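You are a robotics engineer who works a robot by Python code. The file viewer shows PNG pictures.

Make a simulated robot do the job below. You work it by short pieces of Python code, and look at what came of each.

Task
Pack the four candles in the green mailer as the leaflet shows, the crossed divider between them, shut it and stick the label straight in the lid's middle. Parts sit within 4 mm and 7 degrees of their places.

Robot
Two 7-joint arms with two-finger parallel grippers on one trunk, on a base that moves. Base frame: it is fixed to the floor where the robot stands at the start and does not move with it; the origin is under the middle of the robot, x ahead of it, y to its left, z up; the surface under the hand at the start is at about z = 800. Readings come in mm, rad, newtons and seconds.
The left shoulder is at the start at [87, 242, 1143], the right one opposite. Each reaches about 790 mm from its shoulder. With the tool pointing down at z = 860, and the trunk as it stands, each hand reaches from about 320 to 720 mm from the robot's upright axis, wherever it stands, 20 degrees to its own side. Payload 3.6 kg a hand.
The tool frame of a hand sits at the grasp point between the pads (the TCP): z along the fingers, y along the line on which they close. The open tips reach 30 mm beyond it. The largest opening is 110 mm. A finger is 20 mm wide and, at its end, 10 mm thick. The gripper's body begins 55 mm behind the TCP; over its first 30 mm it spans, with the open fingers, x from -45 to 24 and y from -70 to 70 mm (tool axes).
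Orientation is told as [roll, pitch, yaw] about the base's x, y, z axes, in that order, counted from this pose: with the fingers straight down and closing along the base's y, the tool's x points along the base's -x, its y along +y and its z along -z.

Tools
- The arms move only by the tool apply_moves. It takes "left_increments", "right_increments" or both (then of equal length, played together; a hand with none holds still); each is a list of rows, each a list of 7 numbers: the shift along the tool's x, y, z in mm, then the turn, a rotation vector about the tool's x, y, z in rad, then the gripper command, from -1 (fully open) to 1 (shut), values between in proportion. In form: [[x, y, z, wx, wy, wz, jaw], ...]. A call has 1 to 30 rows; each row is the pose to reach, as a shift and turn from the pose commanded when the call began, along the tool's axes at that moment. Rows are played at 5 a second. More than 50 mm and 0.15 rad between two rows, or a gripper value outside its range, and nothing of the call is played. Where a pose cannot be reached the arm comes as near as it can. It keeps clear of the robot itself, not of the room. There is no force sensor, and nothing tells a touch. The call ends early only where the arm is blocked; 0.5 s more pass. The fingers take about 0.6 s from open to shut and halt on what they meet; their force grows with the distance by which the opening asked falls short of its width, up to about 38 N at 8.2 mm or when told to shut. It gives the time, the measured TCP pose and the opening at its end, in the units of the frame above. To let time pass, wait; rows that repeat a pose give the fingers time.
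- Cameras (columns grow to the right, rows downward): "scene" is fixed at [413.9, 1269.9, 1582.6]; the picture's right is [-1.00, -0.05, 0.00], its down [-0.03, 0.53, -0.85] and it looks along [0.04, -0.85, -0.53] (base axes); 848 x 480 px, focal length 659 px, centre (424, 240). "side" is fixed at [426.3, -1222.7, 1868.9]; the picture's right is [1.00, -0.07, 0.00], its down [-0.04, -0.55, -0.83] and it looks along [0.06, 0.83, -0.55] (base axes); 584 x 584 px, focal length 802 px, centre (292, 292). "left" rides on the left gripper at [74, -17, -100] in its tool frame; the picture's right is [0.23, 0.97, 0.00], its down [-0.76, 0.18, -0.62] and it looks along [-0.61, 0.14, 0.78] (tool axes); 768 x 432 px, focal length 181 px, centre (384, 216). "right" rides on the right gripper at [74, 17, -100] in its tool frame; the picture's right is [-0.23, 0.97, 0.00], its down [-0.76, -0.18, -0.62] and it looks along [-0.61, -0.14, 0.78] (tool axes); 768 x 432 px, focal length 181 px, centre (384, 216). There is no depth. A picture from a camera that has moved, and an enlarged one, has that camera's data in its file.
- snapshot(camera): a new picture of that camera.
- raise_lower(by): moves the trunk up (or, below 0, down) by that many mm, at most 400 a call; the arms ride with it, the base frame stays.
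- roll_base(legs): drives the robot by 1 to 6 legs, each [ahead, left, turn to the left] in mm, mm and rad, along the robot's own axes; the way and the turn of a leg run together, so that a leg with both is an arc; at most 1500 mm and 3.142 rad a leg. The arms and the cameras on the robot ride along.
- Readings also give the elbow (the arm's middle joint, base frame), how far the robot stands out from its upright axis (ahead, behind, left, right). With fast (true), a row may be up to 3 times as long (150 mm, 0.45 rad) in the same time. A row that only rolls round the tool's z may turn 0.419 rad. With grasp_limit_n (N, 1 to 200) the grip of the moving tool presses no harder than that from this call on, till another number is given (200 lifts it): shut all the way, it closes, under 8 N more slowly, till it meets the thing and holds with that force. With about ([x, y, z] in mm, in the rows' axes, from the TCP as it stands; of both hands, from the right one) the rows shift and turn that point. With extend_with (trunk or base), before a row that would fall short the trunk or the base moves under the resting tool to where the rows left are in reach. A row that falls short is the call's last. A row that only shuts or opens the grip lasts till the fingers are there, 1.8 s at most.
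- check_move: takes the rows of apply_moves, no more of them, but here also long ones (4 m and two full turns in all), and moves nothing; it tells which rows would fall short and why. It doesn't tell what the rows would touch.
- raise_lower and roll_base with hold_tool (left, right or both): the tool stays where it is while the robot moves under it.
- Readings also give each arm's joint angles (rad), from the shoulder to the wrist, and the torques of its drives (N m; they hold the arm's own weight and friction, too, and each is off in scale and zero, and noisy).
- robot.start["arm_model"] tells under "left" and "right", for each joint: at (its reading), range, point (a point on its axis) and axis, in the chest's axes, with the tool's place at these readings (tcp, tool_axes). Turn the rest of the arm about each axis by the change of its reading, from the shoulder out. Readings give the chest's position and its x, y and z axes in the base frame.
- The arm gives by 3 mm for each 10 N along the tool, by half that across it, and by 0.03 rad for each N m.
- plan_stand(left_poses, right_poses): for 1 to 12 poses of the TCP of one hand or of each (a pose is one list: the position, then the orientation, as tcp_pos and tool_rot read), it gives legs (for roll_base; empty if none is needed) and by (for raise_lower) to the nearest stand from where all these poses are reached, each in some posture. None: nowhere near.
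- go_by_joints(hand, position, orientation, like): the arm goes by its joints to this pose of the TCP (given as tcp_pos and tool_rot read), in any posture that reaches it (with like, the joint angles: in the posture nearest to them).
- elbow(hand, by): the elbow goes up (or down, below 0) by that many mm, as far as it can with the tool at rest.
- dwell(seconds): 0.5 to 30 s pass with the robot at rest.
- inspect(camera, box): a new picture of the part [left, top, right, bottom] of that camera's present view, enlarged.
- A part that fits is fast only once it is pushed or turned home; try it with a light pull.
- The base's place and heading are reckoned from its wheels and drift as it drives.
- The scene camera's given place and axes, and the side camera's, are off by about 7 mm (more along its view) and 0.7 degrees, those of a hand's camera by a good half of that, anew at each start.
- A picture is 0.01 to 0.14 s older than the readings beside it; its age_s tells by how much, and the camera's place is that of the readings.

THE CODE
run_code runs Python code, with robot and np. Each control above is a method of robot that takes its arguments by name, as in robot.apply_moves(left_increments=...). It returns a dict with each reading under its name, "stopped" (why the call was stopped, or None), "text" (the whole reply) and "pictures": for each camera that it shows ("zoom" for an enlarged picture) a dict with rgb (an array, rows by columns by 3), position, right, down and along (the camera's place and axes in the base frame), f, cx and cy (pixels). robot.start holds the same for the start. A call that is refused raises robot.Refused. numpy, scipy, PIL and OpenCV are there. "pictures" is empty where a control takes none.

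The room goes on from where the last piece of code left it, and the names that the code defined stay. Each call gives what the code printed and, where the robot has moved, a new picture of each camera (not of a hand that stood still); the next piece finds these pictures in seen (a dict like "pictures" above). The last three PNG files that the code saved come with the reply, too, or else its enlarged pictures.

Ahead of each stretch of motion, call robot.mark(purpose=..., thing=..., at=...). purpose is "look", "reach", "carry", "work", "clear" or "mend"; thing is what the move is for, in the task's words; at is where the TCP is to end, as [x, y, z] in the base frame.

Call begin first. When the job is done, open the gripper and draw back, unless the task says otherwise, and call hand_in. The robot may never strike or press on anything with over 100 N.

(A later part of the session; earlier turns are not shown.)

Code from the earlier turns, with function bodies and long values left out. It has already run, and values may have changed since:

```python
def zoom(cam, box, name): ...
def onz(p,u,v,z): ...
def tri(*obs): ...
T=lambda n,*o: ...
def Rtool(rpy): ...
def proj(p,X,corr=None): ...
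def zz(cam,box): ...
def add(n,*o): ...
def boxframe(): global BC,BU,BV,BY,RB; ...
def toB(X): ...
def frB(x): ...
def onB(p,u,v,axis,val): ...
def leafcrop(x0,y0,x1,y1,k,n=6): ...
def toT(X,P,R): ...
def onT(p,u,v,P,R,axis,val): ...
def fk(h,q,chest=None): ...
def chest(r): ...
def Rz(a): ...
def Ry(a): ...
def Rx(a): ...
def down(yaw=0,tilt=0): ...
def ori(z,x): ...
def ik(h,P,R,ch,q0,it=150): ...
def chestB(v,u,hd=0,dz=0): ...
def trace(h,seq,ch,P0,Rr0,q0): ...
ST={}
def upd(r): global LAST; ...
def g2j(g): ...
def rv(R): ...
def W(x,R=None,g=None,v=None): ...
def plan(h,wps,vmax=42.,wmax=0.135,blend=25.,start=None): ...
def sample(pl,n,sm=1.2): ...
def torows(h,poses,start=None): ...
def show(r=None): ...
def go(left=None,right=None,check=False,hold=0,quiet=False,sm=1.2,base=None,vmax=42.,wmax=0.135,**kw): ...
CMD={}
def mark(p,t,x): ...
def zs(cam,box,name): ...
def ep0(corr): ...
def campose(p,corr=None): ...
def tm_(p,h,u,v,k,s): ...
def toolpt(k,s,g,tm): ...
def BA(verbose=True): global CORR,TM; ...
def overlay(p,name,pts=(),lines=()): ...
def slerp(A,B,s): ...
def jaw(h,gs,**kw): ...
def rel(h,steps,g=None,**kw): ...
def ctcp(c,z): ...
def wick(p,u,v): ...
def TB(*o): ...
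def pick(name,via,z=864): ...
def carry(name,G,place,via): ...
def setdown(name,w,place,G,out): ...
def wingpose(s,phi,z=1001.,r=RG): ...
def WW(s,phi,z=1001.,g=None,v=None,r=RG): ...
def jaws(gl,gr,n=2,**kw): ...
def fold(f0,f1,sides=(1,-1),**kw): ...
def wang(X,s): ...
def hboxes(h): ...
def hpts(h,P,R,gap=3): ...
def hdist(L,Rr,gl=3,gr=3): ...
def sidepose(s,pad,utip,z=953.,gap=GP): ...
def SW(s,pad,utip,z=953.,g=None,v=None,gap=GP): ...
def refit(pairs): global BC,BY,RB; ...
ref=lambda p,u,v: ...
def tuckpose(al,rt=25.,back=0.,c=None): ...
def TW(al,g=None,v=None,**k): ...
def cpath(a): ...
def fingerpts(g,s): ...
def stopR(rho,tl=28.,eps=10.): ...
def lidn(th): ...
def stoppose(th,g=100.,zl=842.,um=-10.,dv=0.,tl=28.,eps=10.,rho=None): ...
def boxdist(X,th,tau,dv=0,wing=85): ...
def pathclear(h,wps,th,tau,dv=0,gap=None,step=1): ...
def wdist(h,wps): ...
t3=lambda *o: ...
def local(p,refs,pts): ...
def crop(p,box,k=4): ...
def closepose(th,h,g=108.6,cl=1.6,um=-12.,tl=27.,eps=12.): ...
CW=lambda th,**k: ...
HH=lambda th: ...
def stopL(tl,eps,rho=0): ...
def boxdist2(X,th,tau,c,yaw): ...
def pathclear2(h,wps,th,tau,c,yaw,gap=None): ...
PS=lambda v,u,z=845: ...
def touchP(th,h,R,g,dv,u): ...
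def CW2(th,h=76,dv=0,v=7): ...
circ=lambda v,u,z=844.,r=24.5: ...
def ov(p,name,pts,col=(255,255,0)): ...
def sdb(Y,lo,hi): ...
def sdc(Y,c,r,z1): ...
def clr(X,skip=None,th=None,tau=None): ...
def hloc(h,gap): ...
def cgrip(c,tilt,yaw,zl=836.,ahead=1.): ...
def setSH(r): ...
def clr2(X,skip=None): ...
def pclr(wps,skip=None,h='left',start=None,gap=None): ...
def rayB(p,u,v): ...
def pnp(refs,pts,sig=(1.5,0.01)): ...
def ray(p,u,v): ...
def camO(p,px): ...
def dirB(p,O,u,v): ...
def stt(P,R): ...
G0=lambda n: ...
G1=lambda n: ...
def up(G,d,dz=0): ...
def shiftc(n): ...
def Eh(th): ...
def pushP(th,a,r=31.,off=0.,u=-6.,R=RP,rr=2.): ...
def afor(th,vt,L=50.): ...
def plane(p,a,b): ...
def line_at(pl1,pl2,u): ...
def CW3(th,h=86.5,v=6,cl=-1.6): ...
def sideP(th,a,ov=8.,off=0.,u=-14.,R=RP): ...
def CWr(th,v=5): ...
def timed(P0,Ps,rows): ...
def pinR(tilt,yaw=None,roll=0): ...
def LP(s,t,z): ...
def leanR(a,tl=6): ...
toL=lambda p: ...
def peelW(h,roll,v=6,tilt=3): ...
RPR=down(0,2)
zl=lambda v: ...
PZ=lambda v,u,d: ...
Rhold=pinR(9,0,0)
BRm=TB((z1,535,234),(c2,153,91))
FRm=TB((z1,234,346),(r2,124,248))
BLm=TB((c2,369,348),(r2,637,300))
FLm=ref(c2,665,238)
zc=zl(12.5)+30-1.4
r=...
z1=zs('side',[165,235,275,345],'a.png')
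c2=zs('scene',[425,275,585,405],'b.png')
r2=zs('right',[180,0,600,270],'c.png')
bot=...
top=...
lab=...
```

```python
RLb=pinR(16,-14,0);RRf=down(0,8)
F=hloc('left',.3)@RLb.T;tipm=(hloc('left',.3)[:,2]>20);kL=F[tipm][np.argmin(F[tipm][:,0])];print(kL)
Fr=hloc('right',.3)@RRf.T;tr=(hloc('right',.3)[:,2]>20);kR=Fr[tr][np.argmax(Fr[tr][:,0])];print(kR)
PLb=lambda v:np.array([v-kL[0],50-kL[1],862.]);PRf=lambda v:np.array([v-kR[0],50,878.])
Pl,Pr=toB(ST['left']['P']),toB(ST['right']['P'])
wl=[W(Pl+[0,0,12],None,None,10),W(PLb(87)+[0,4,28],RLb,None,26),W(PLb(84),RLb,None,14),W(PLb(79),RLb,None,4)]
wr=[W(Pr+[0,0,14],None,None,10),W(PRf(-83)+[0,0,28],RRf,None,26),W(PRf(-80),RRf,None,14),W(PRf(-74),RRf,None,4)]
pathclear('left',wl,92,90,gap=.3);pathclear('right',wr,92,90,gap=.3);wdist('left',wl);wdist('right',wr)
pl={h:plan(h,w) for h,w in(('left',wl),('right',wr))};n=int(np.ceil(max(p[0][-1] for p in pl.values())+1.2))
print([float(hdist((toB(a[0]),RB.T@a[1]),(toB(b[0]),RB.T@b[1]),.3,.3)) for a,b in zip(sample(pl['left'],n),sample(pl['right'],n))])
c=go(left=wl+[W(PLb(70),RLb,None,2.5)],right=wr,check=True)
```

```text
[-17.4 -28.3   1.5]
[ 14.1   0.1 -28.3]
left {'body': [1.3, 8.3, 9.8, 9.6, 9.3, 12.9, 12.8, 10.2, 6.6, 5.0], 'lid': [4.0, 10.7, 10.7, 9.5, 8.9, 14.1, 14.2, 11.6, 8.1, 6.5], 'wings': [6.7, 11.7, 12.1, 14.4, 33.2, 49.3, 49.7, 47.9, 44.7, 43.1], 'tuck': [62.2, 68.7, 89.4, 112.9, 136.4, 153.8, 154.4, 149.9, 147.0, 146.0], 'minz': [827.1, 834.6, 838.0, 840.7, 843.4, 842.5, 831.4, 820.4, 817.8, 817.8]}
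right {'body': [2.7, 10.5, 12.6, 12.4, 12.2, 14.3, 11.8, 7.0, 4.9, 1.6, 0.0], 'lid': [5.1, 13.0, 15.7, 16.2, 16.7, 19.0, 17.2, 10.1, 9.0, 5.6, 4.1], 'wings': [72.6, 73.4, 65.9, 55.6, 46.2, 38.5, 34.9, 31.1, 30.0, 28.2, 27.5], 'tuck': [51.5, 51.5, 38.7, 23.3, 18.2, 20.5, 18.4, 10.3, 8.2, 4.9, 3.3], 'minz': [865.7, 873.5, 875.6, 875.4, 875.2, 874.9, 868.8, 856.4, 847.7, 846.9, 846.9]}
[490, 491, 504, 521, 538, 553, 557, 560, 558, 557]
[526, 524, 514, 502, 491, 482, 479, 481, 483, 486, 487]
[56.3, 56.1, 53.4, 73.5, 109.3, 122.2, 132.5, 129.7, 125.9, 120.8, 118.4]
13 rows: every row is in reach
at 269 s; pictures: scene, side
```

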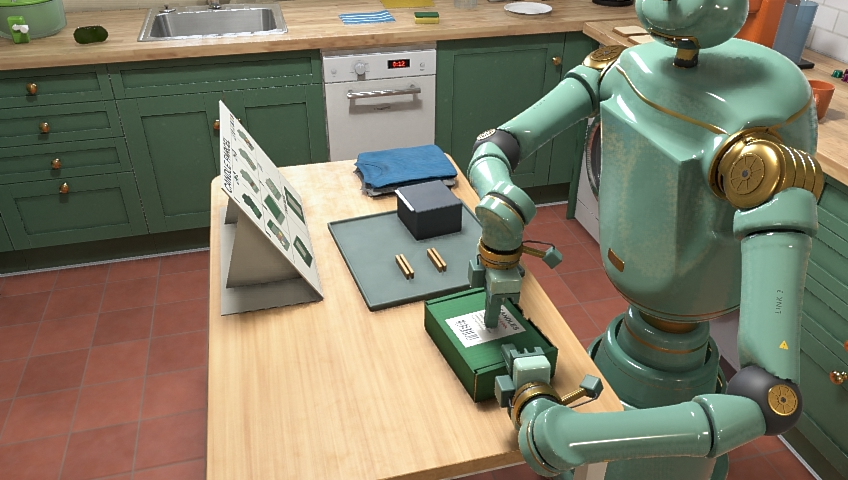

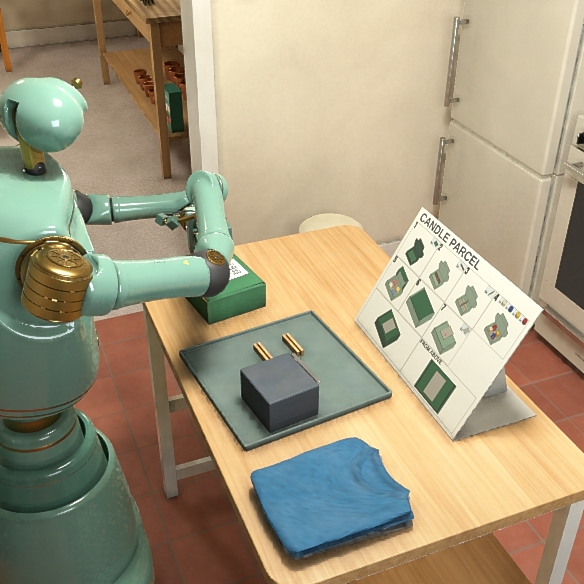

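```python
PLb=lambda v:np.array([v-kL[0],50-kL[1],860.])
wl=[W(Pl+[0,0,13],None,None,10),W(PLb(89)+[0,4,31],RLb,None,26),W(PLb(86),RLb,None,14),W(PLb(82.5),RLb,None,4)]
wr=[W(Pr+[0,0,14],None,None,10),W(PRf(-83)+[0,0,28],RRf,None,26),W(PRf(-80),RRf,None,14),W(PRf(-74.5),RRf,None,4)]
mark('mend','mailer (press the back wall and lid forward)',PLb(70))
r=go(left=wl,right=wr)
z1=zs('side',[165,235,275,345],'a.png');c2=zs('scene',[415,275,575,405],'b.png');r2=zs('right',[180,0,600,270],'c.png')
```

```text
["left joints allow a turn about the tool's z of: [4.189, -2.618]", "right joints allow a turn about the tool's z of: [0.698, -5.236]"]
left B [100.8  77.4 857. ] z [-0.229, -0.932, -0.28] x [-0.971, 0.238, 0.002] gap 0.1 q [0.91, 0.56, -0.53, 0.94, 2.67, -1.96, 0.55] elb [-140.  290.  955.]
right B [-91.1  50.6 876.3] z [0.132, -0.002, -0.991] x [-0.991, -0.005, -0.132] gap 0.1 q [1.33, -0.3, -1.45, 1.45, 1.75, -2.18, 2.26] elb [-155. -230. 1024.]
t 271.8 stopped None
at 272 s; pictures: scene, right, left, side, a.png, b.png, c.png
```

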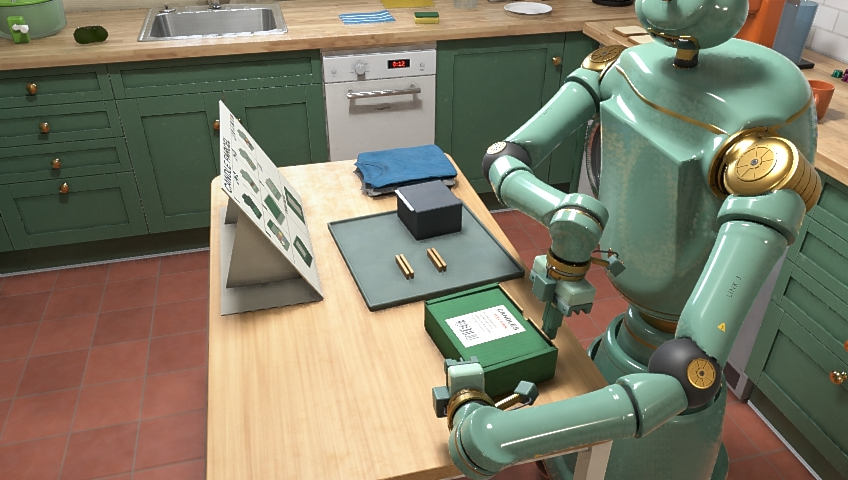

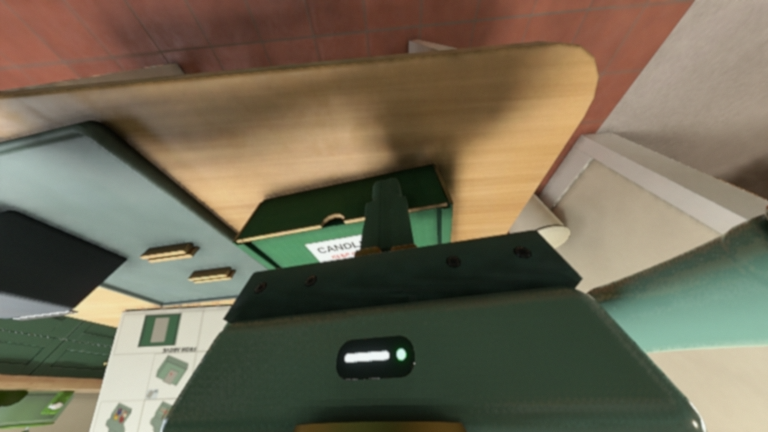

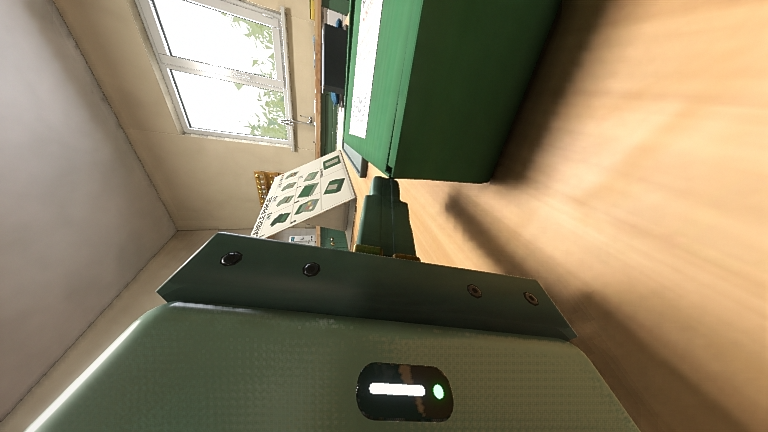

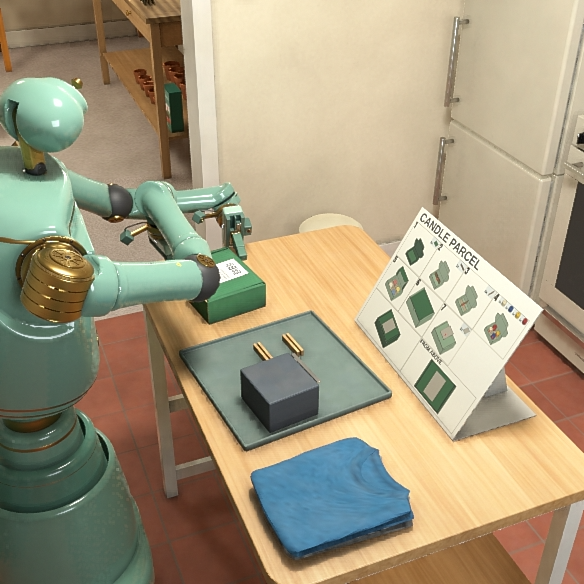

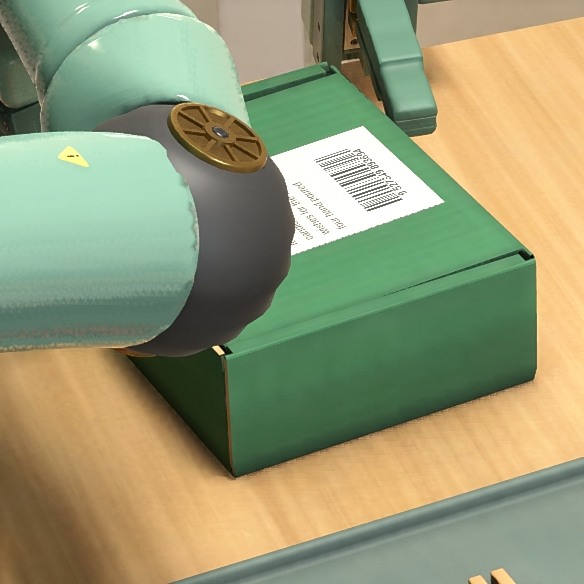

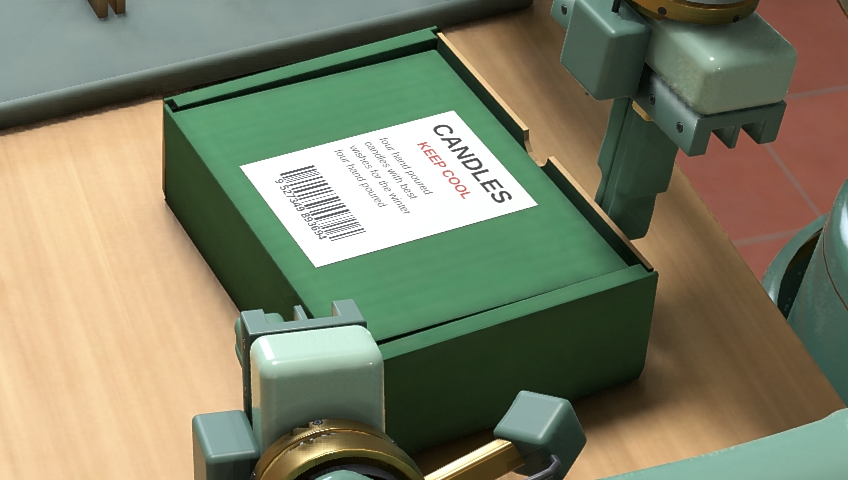

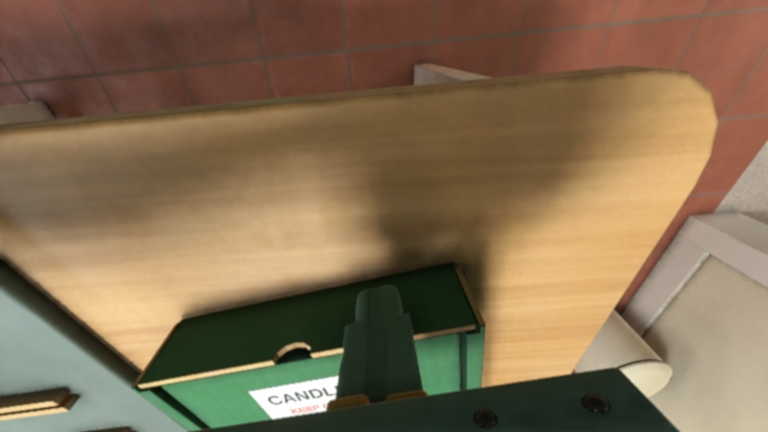

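```python
r=go(left=[W(PLb(79),RLb,None,3),W(PLb(70.5),RLb,None,2.2)],right=[W(PRf(-73.5),RRf,None,.6),W(PRf(-72.5),RRf,None,.3)],base={'right':CMD['right'],'left':CMD['left']},hold=2)
z1=zs('side',[165,235,275,345],'a.png');c2=zs('scene',[415,275,575,405],'b.png');l2=zs('left',[330,100,530,212],'c.png');print(ST['left']['tau'],ST['right']['tau'],PLb(70.5),PRf(-72.5))
```

```text
["left joints allow a turn about the tool's z of: [4.189, -2.618]", "right joints allow a turn about the tool's z of: [0.698, -5.236]"]
left B [ 90.4  77.3 857.1] z [-0.225, -0.934, -0.278] x [-0.972, 0.235, -0.001] gap 0.1 q [0.86, 0.59, -0.51, 1.03, 2.66, -1.91, 0.56] elb [-150.  300.  952.]
right B [-90.7  51.6 875.9] z [0.124, -0.0, -0.992] x [-0.992, -0.005, -0.124] gap 0.1 q [1.33, -0.3, -1.45, 1.45, 1.76, -2.17, 2.26] elb [-152. -230. 1026.]
t 273.6 stopped None
[11.9  4.2  3.2  4.5  0.9 -0.2  0. ] [13.2 -5.2  8.1  2.5 -1.2 -0.7  0.1] [ 87.9  78.3 860. ] [-86.6  50.  878. ]
at 274 s; pictures: scene, left, side, a.png, b.png, c.png
```

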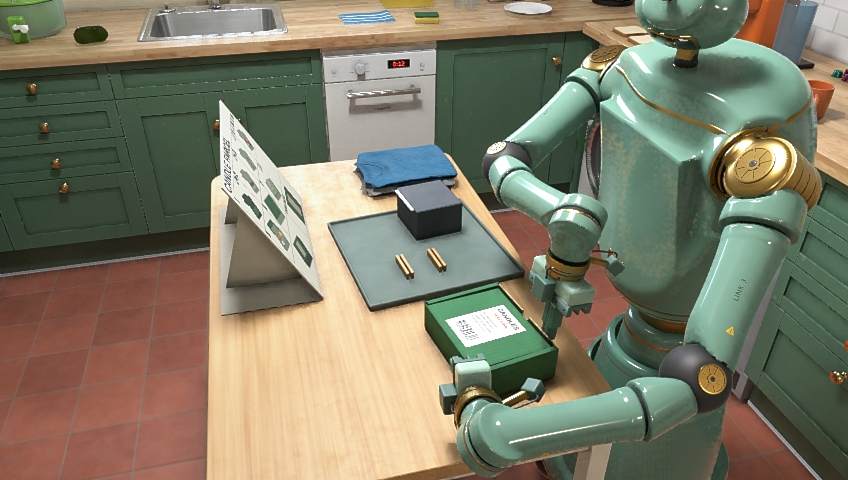

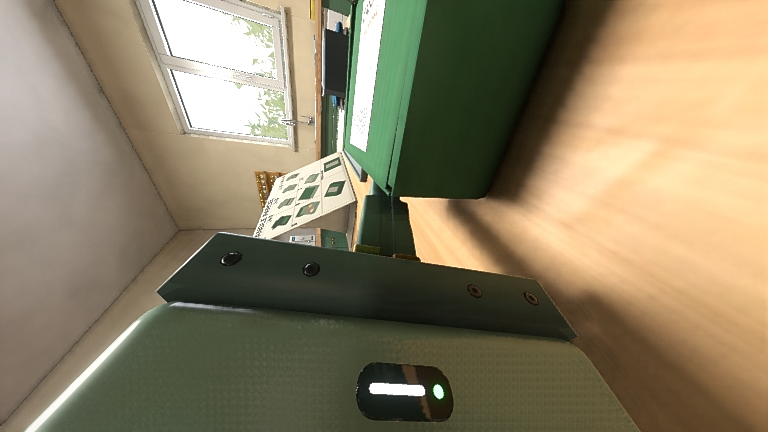

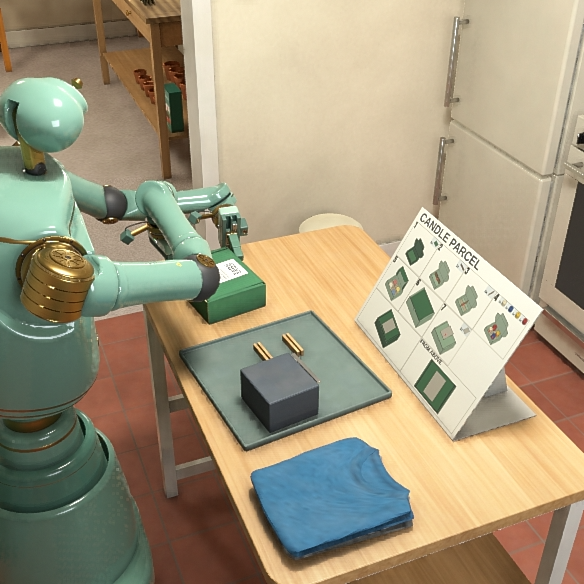

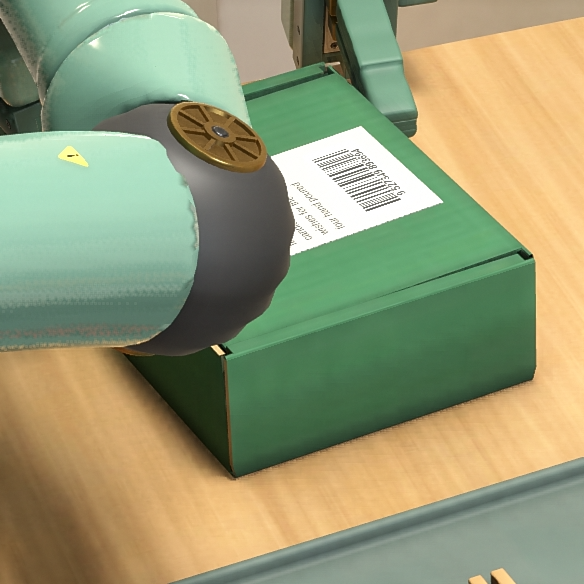

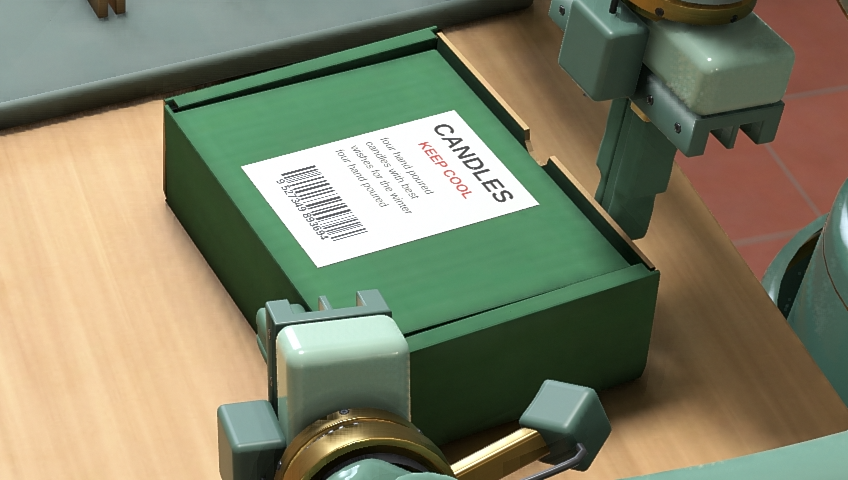

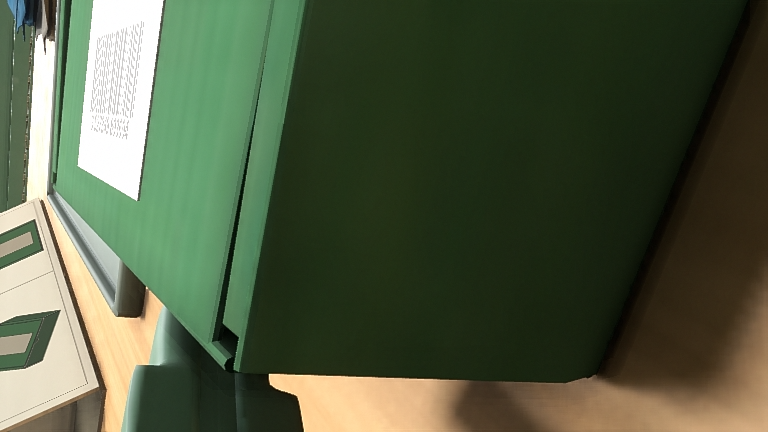

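```python
z4=zs('side',[250,272,275,297],'a.png');l3=zs('left',[365,165,429,213],'b.png');c3=zs('scene',[485,278,525,308],'c.png')
print(TB((z1,443,202),(c2,241,165)),TB((z1,359,126),(c2,318,267)),ref(c2,660,270),ref(z1,224,358),ref(z1,535,259))
```

```text
([61.7, -38.5, 864.2], [0.1, 0.1]) ([60.1, 38.0, 864.1], [0.5, 0.5]) [-76.1  98.  863.2] [-74.9 -98.9 863.2] [ 74.6 -98.1 863.2]
at 274 s; pictures: a.png, b.png, c.png
```

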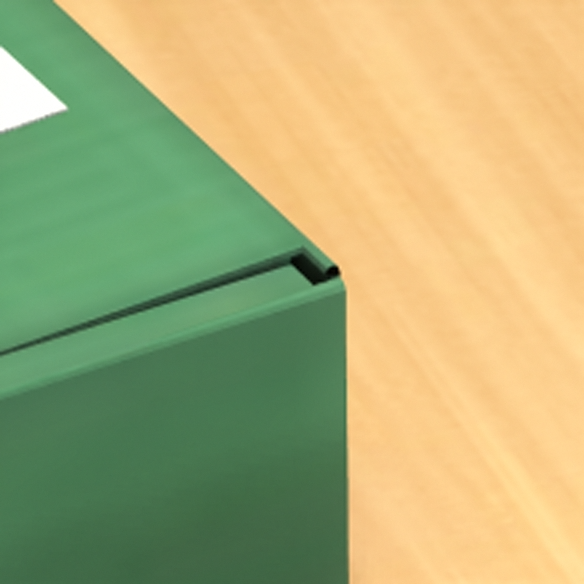

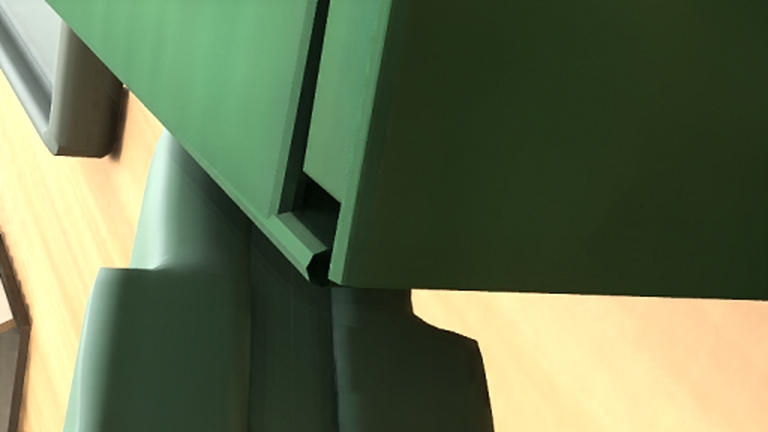

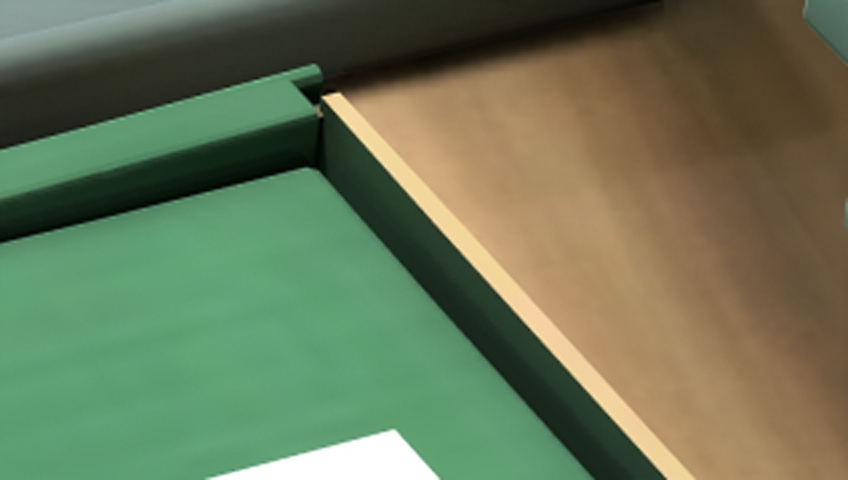

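```python
r=go(left=[W(PLb(66),RLb,None,1.3)],right=[W(PRf(-71),RRf,None,.45)],base={'right':CMD['right'],'left':CMD['left']},hold=1)
z4=zs('side',[250,272,275,297],'a.png');l3=zs('left',[365,165,429,213],'b.png');c2=zs('scene',[415,275,575,405],'c.png');print(ST['left']['tau'],ST['right']['tau'],PLb(66),PRf(-71))
```

```text
["left joints allow a turn about the tool's z of: [4.189, -2.618]", "right joints allow a turn about the tool's z of: [0.698, -5.236]"]
left B [ 88.4  79.7 858.5] z [-0.22, -0.935, -0.277] x [-0.973, 0.229, -0.001] gap 0.1 q [0.84, 0.6, -0.51, 1.06, 2.66, -1.89, 0.56] elb [-155.  304.  944.]
right B [-90.2  51.4 875.8] z [0.118, -0.001, -0.993] x [-0.993, -0.006, -0.118] gap 0.1 q [1.33, -0.3, -1.45, 1.44, 1.76, -2.17, 2.25] elb [-152. -232. 1023.]
t 274.9 stopped None
[10.2  4.   2.3  5.   0.8 -0.9  0. ] [14.4 -3.4  8.4  1.9 -1.9 -1.   0. ] [ 83.4  78.3 860. ] [-85.1  50.  878. ]
at 275 s; pictures: scene, left, side, a.png, b.png, c.png
```

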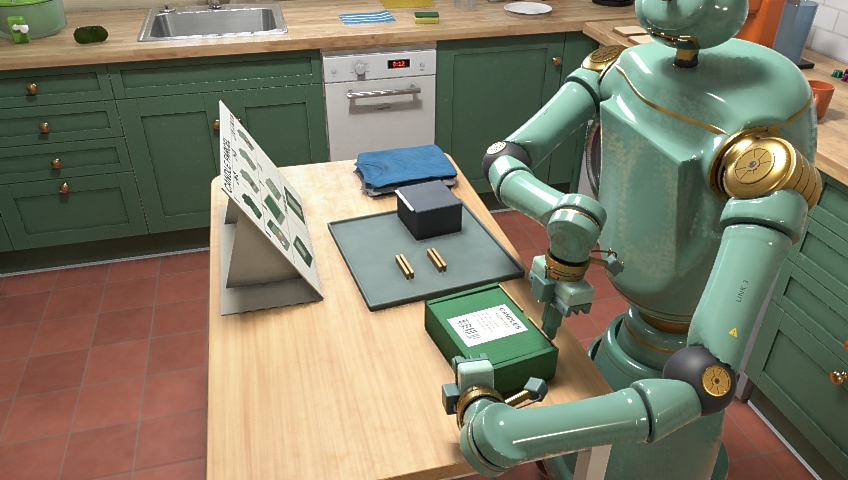

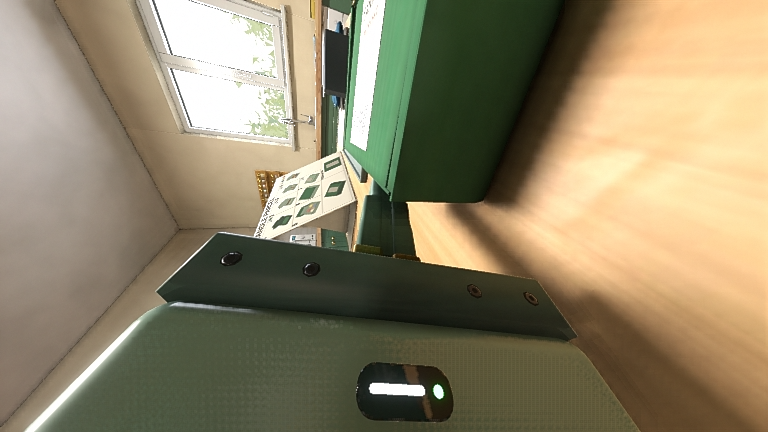

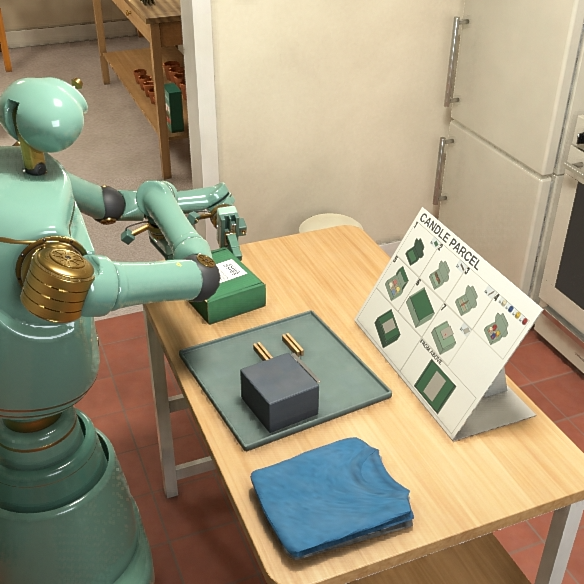

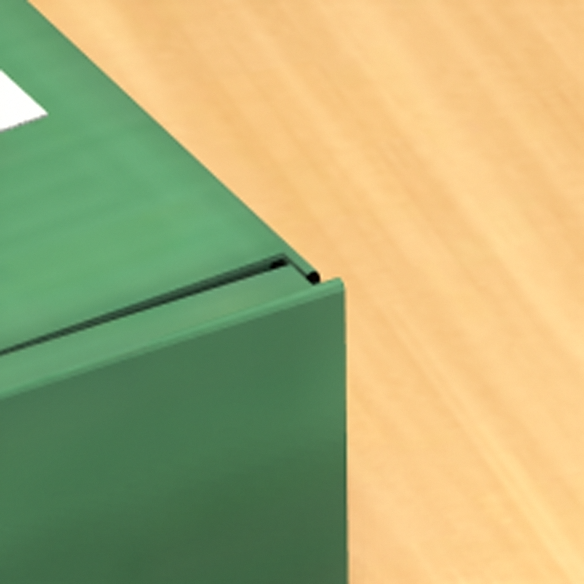

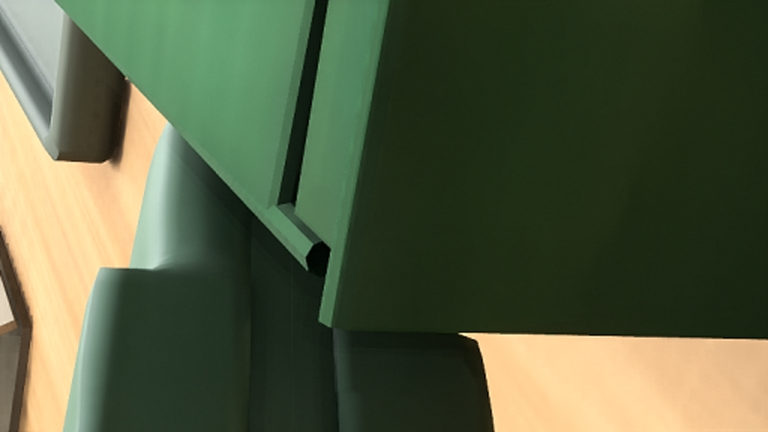

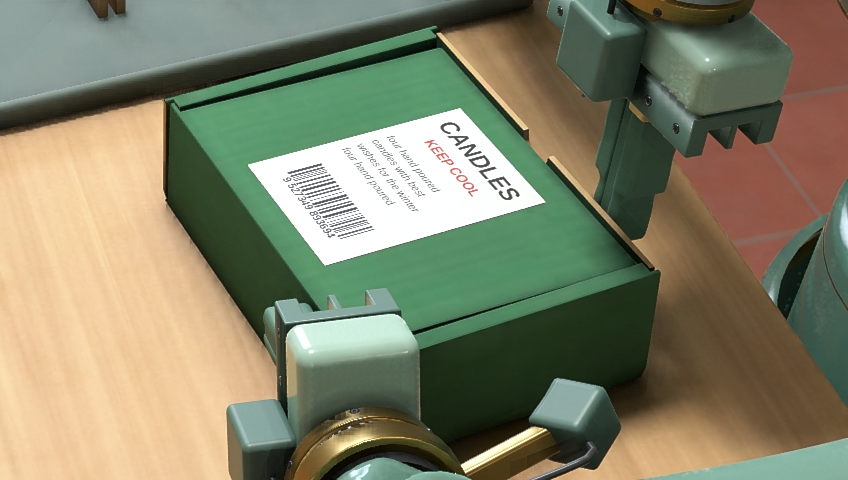

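```python
mark('clear','mailer',PLb(86)+[0,45,50])
r=go(left=[W(PLb(74),RLb,None,2.7),W(PLb(84),RLb,None,7),W(PLb(88)+[0,45,50],RLb,None,20)],right=[W(PRf(-75.5),RRf,None,1.5),W(PRf(-82),RRf,None,4.6),W(PRf(-82)+[0,-15,40],down(0,4),None,12.7)],base={'right':CMD['right'],'left':CMD['left']})
z4=zs('side',[250,272,275,297],'a.png');z1=zs('side',[165,235,275,345],'b.png');c2=zs('scene',[415,275,575,405],'c.png')
```

```text
["left joints allow a turn about the tool's z of: [4.363, -2.269]", "right joints allow a turn about the tool's z of: [0.698, -5.585]"]
left B [107.8 123.2 907.2] z [-0.229, -0.932, -0.279] x [-0.971, 0.239, 0.001] gap 0.1 q [0.94, 0.64, -0.44, 0.98, 2.77, -2.11, 0.72] elb [-137.  308.  973.]
right B [-97.7  35.2 916. ] z [0.059, 0.0, -0.998] x [-0.998, -0.004, -0.059] gap 0.1 q [1.42, -0.26, -1.41, 1.52, 1.97, -2.25, 2.34] elb [-141. -251. 1053.]
t 277.2 stopped None
at 277 s; pictures: scene, right, left, side, a.png, b.png, c.png
```

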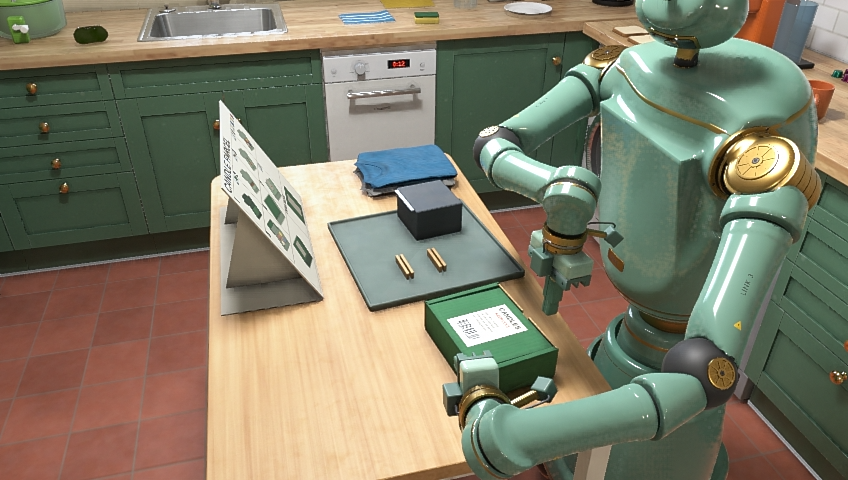

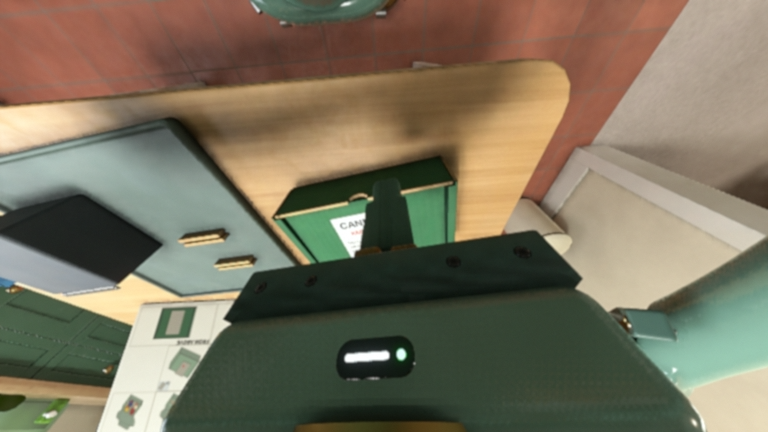

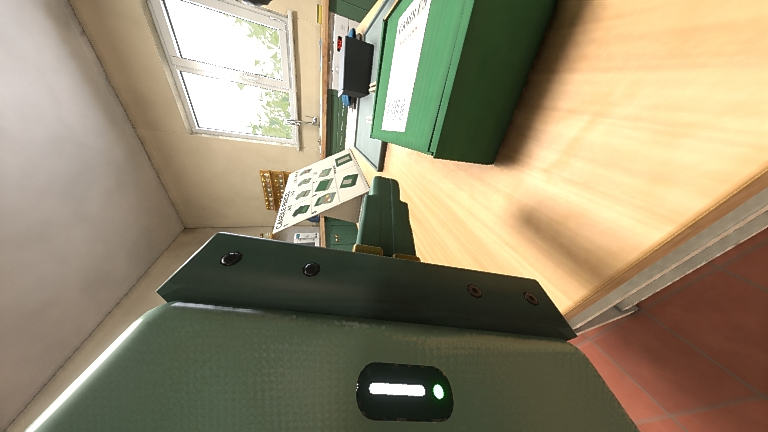

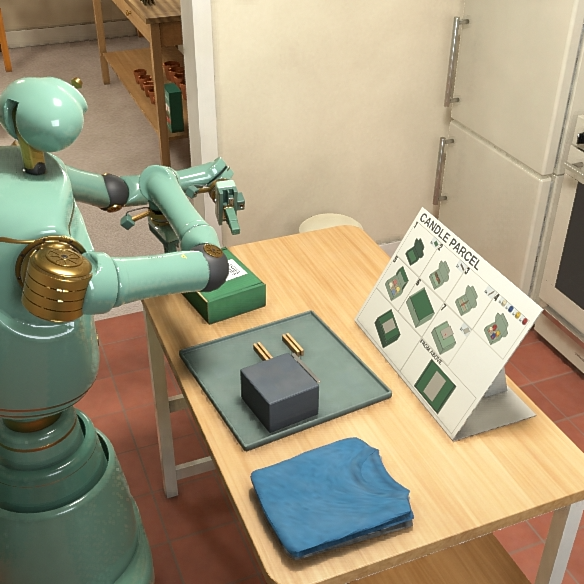

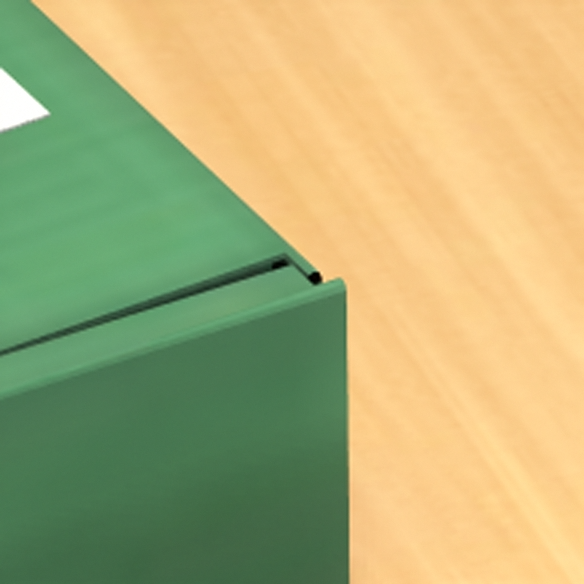

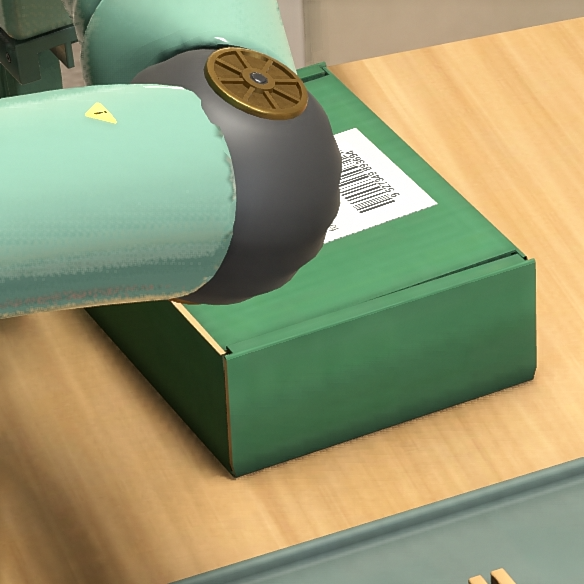

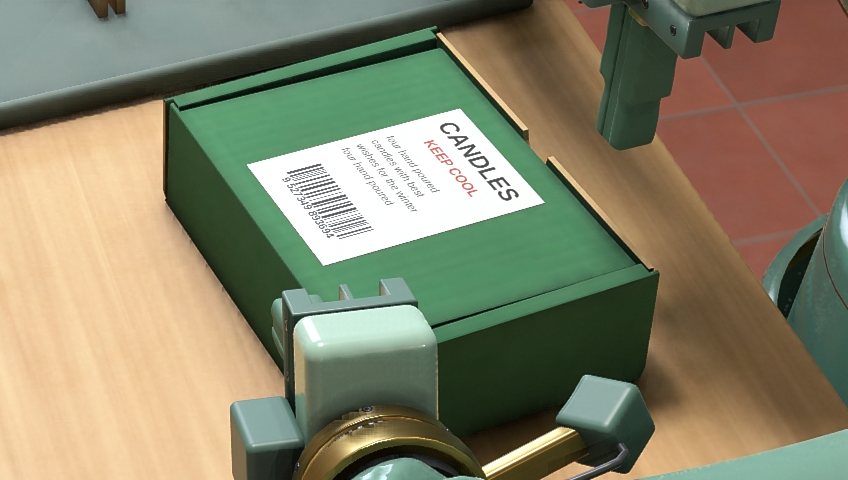

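```python
refit([((-74,-99),ref(z1,224,358)),((74,-99),TB((z1,536,259),(c2,164,99))[0]),((-74,99),ref(c2,659,271)),((-74,-99),ref(c2,438,27)),((74,99),ref(z1,327,63))])
lab=np.array([TB((z1,438,204),(c2,247,164))[0],TB((z1,355,128),(c2,324,265))[0],onB(c2,544,202,2,859.7),onB(c2,460,108,2,859.7)]);print(lab,'centre',lab.mean(0),'yaw',np.degrees(np.arctan2(*((lab[0]+lab[1]-lab[2]-lab[3])[1::-1]))))
RPR=down(0,2)
wr=[W(PZ(25,-20,-20),RPR,None,30),W(PZ(42,-22,-6),RPR,None,12),W(PZ(42,-22,2),RPR,None,4)]
wr2=[W(PZ(42,-21,-8),RPR,None,7),W(PZ(42,19,-9),RPR,None,20),W(PZ(42,21,2),RPR,None,5)]
wl=[W((70,230,985),pinR(35,-14,0),110,32)]
wdist('right',wr+wr2);wdist('left',wl);c=go(left=wl,right=wr+wr2,check=True)
```

```text
shift [-0.6 -0.1] turn 0.03 res [[-0.4, 0.2], [1.0, 0.4], [-0.8, -0.5], [-0.1, 1.0], [0.3, -1.1]]
[[ 59.5 -38.3 864. ]
 [ 58.   37.8 864.1]
 [-55.2  35.2 859.7]
 [-54.3 -40.4 859.7]] centre [  2.   -1.4 861.9] yaw 1.190572770802929
[479, 490, 503, 517, 532, 542, 549, 552, 552, 552, 554, 563, 572, 575, 576, 576]
[553, 542, 532, 524, 517, 515]
16 rows: every row is in reach
at 277 s; pictures: scene, side
```

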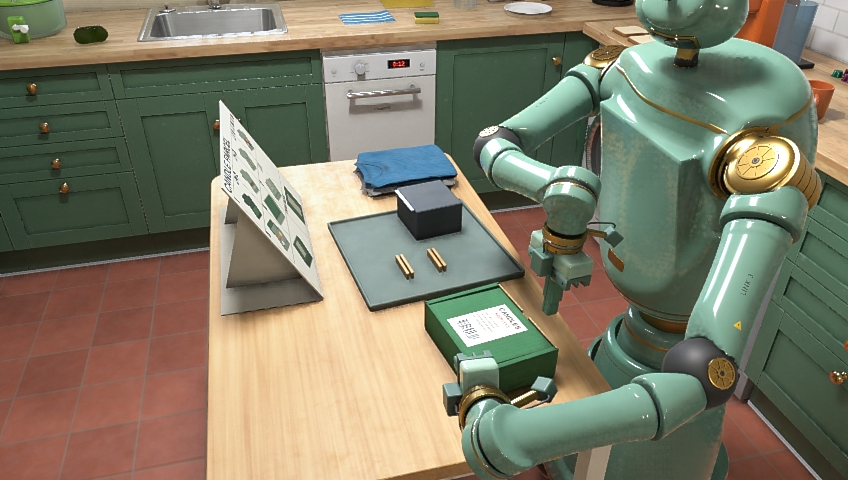

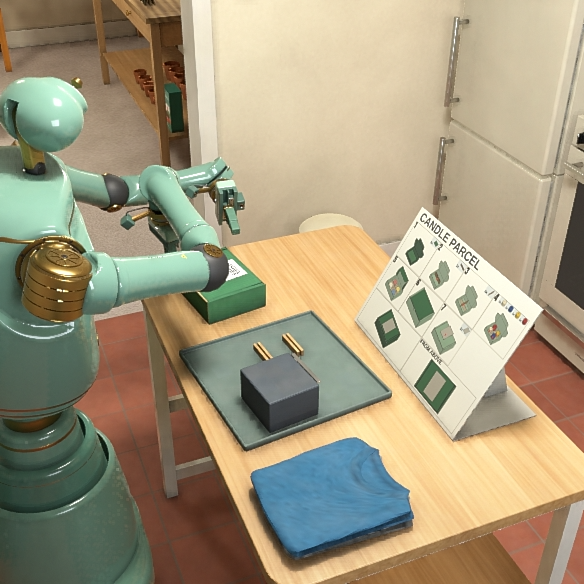

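```python
mark('work','label (press it onto the lid)',PZ(42,21,2))
r=go(left=wl,right=wr,hold=1,quiet=True)
c0=zs('scene',[415,275,575,405],'a.png')
r=go(right=wr2,hold=1,base={'right':CMD['right']})
c2=zs('scene',[415,275,575,405],'b.png')
```

```text
["left joints allow a turn about the tool's z of: [4.189, -2.094]", "right joints allow a turn about the tool's z of: [1.222, -4.712]"]
["right joints allow a turn about the tool's z of: [1.396, -4.538]"]
left B [ 69.3 230.7 984.7] z [-0.194, -0.794, -0.576] x [-0.971, 0.239, -0.002] gap 110.0 q [0.95, 0.98, -0.4, 1.3, 2.85, -2.28, 1.0] elb [-176.  396. 1030.]
right B [ 42.   20.6 893.2] z [0.035, 0.005, -0.999] x [-0.999, -0.007, -0.035] gap 0.1 q [1.44, -0.41, -1.23, 0.8, 1.69, -2.04, 1.65] elb [-152. -203. 1066.]
t 281.6 stopped None
at 282 s; pictures: scene, right, left, side, a.png, b.png
```

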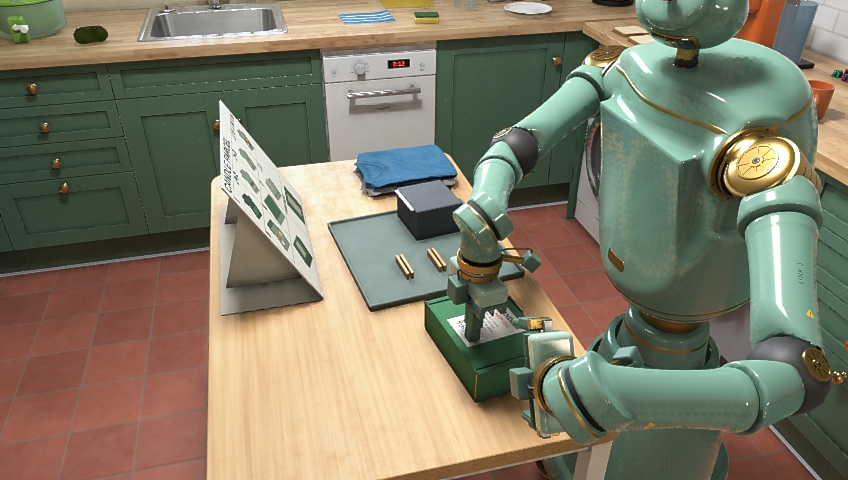

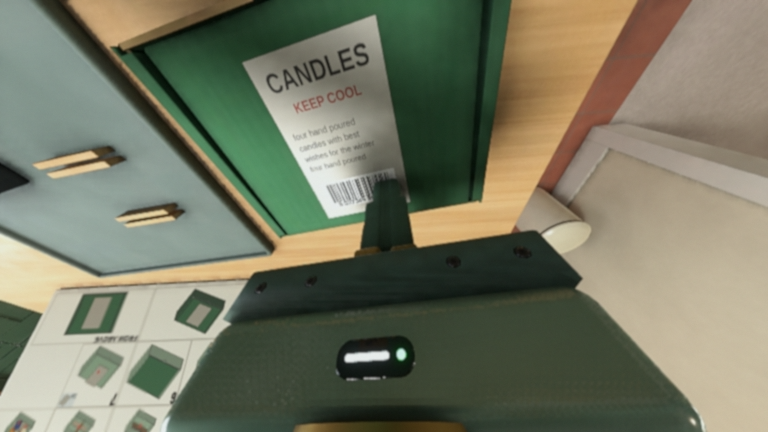

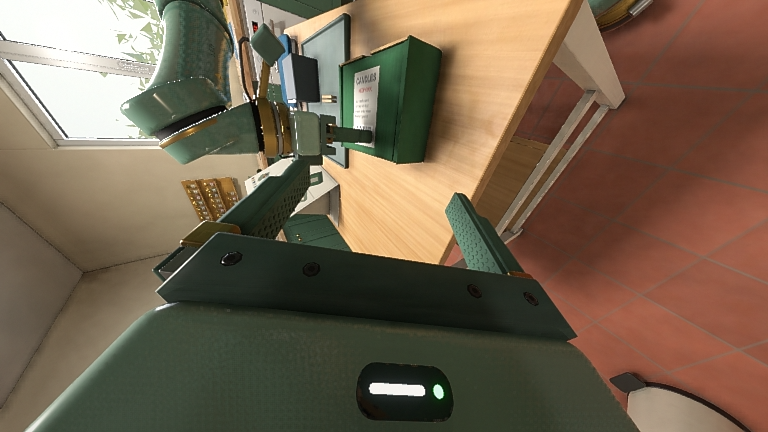

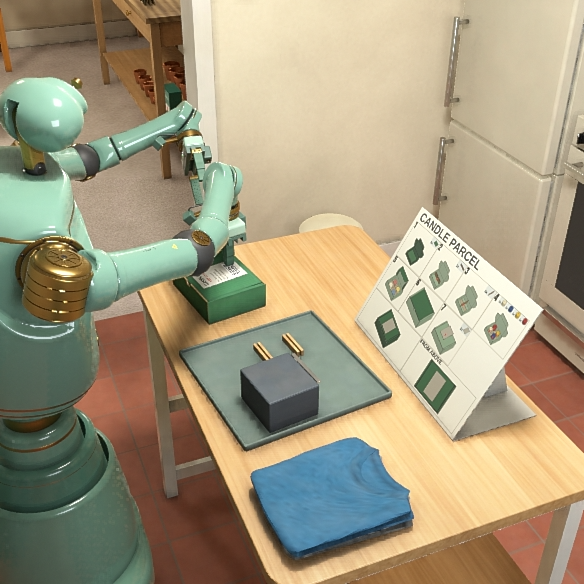

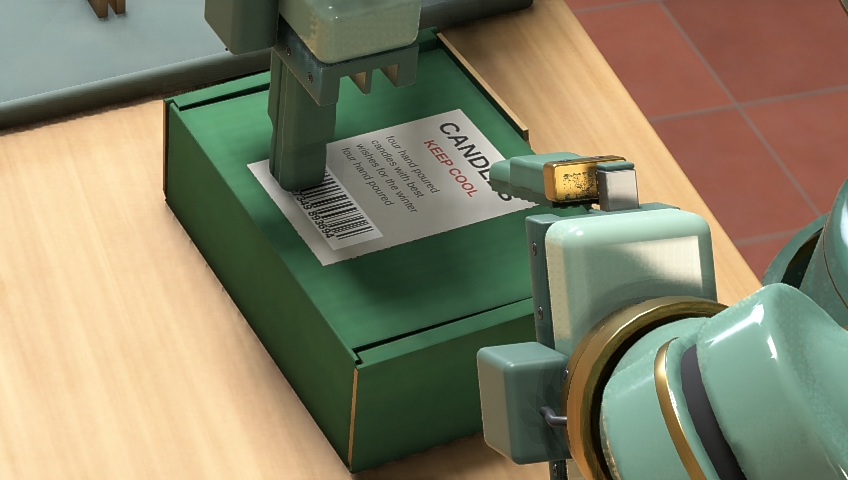

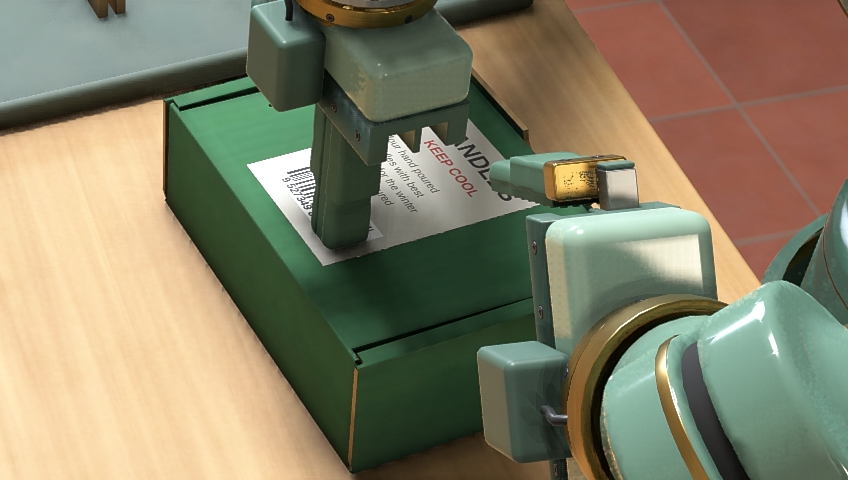

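```python
print(CMD['right'])
print(PZ(42,21,2), PZ(42,21,-15))
wp=[W(PZ(42,21,-15),RPR,None,8), W((-20,-120,1000),RPR,110,32)]
try:
    print(wdist('right',wp))
except Exception as e:
    print('wd',e)
r=go(right=wp, base={'right':CMD['right']}, check=True)
print(r if not isinstance(r,dict) else r.get('text'))
```

```text
(array([390.8, 423.9, 891.1]), array([[-0.9, -0.5,  0. ],
       [-0.5,  0.9,  0. ],
       [-0. , -0. , -1. ]]))
[ 41.   21.  891.1] [ 41.   21.  908.1]
[576, 575, 564, 541, 519, 498, 478, 459, 451]
None
9 rows: every row is in reach
every row is in reach
at 282 s; pictures: scene, side
```

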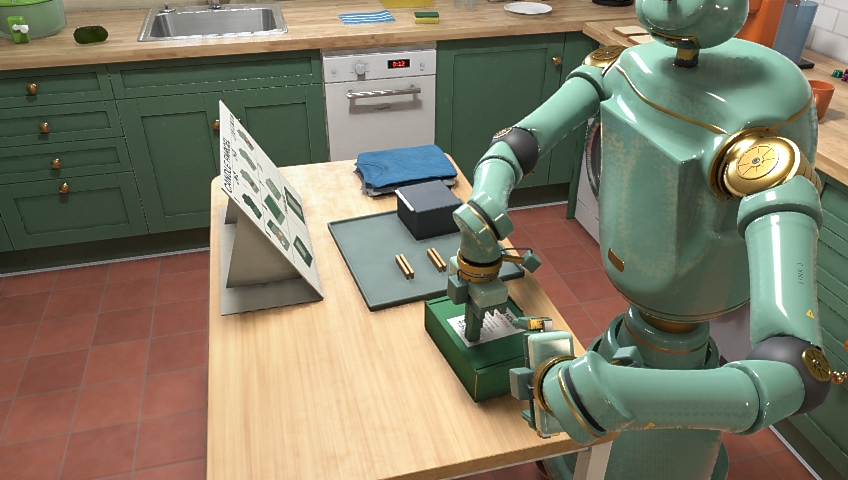

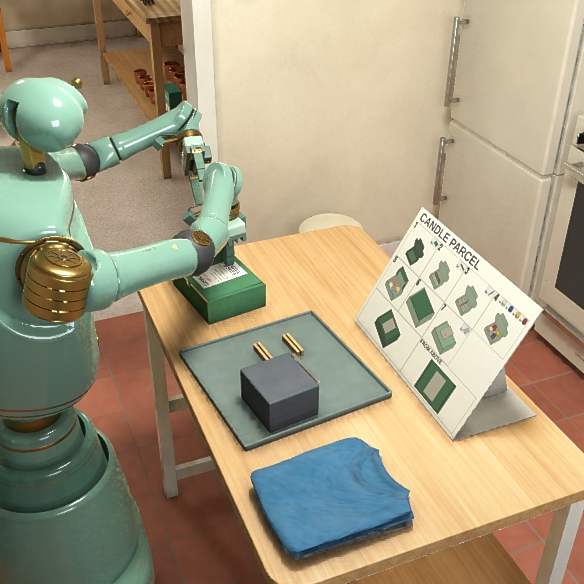

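```python
wp=[W(PZ(42,21,-20),RPR,None,9), W((-20,-120,1000),RPR,110,32)]
p=plan('right',wp,42.,0.135,start=CMD['right'])
n=int(np.ceil(p[0][-1]+1.2))
for s in sample(p,n,1.2):
    print(np.round(s[0]-CMD['right'][0],1), round(s[2],2))
```

```text
[0.  0.  3.5] 1.0
[ 0.   0.  11.4] 1.0
[ 0.1 -1.2 19.8] 0.98
[  1.1 -17.5  31.9] 0.77
[  2.7 -42.7  46.2] 0.44
[  4.4 -67.8  60.5] 0.12
[  6.  -93.   74.7] -0.21
[   7.6 -118.1   89. ] -0.54
[   9.1 -142.6  102.8] -0.86
[   9.8 -153.3  108.9] -1.0
at 282 s; pictures: none, as the robot has not moved
```

```python
mark('clear','label',(-20,-120,1000))
r=go(right=wp, base={'right':CMD['right']})
print(r['stopped'])
```

```text
["right joints allow a turn about the tool's z of: [1.745, -5.411]"]
left B [ 69.8 230.7 984.3] z [-0.195, -0.794, -0.575] x [-0.971, 0.239, -0.001] gap 110.0 q [0.95, 0.98, -0.4, 1.3, 2.85, -2.28, 1.0] elb [-176.  396. 1030.]
right B [ -19.4 -118.3 1000.1] z [0.035, 0.005, -0.999] x [-0.999, -0.007, -0.035] gap 110.0 q [1.64, 0.16, -1.28, 1.65, 2.29, -2.31, 2.13] elb [-130. -380. 1114.]
t 284.1 stopped None
None
at 284 s; pictures: scene, right, side
```

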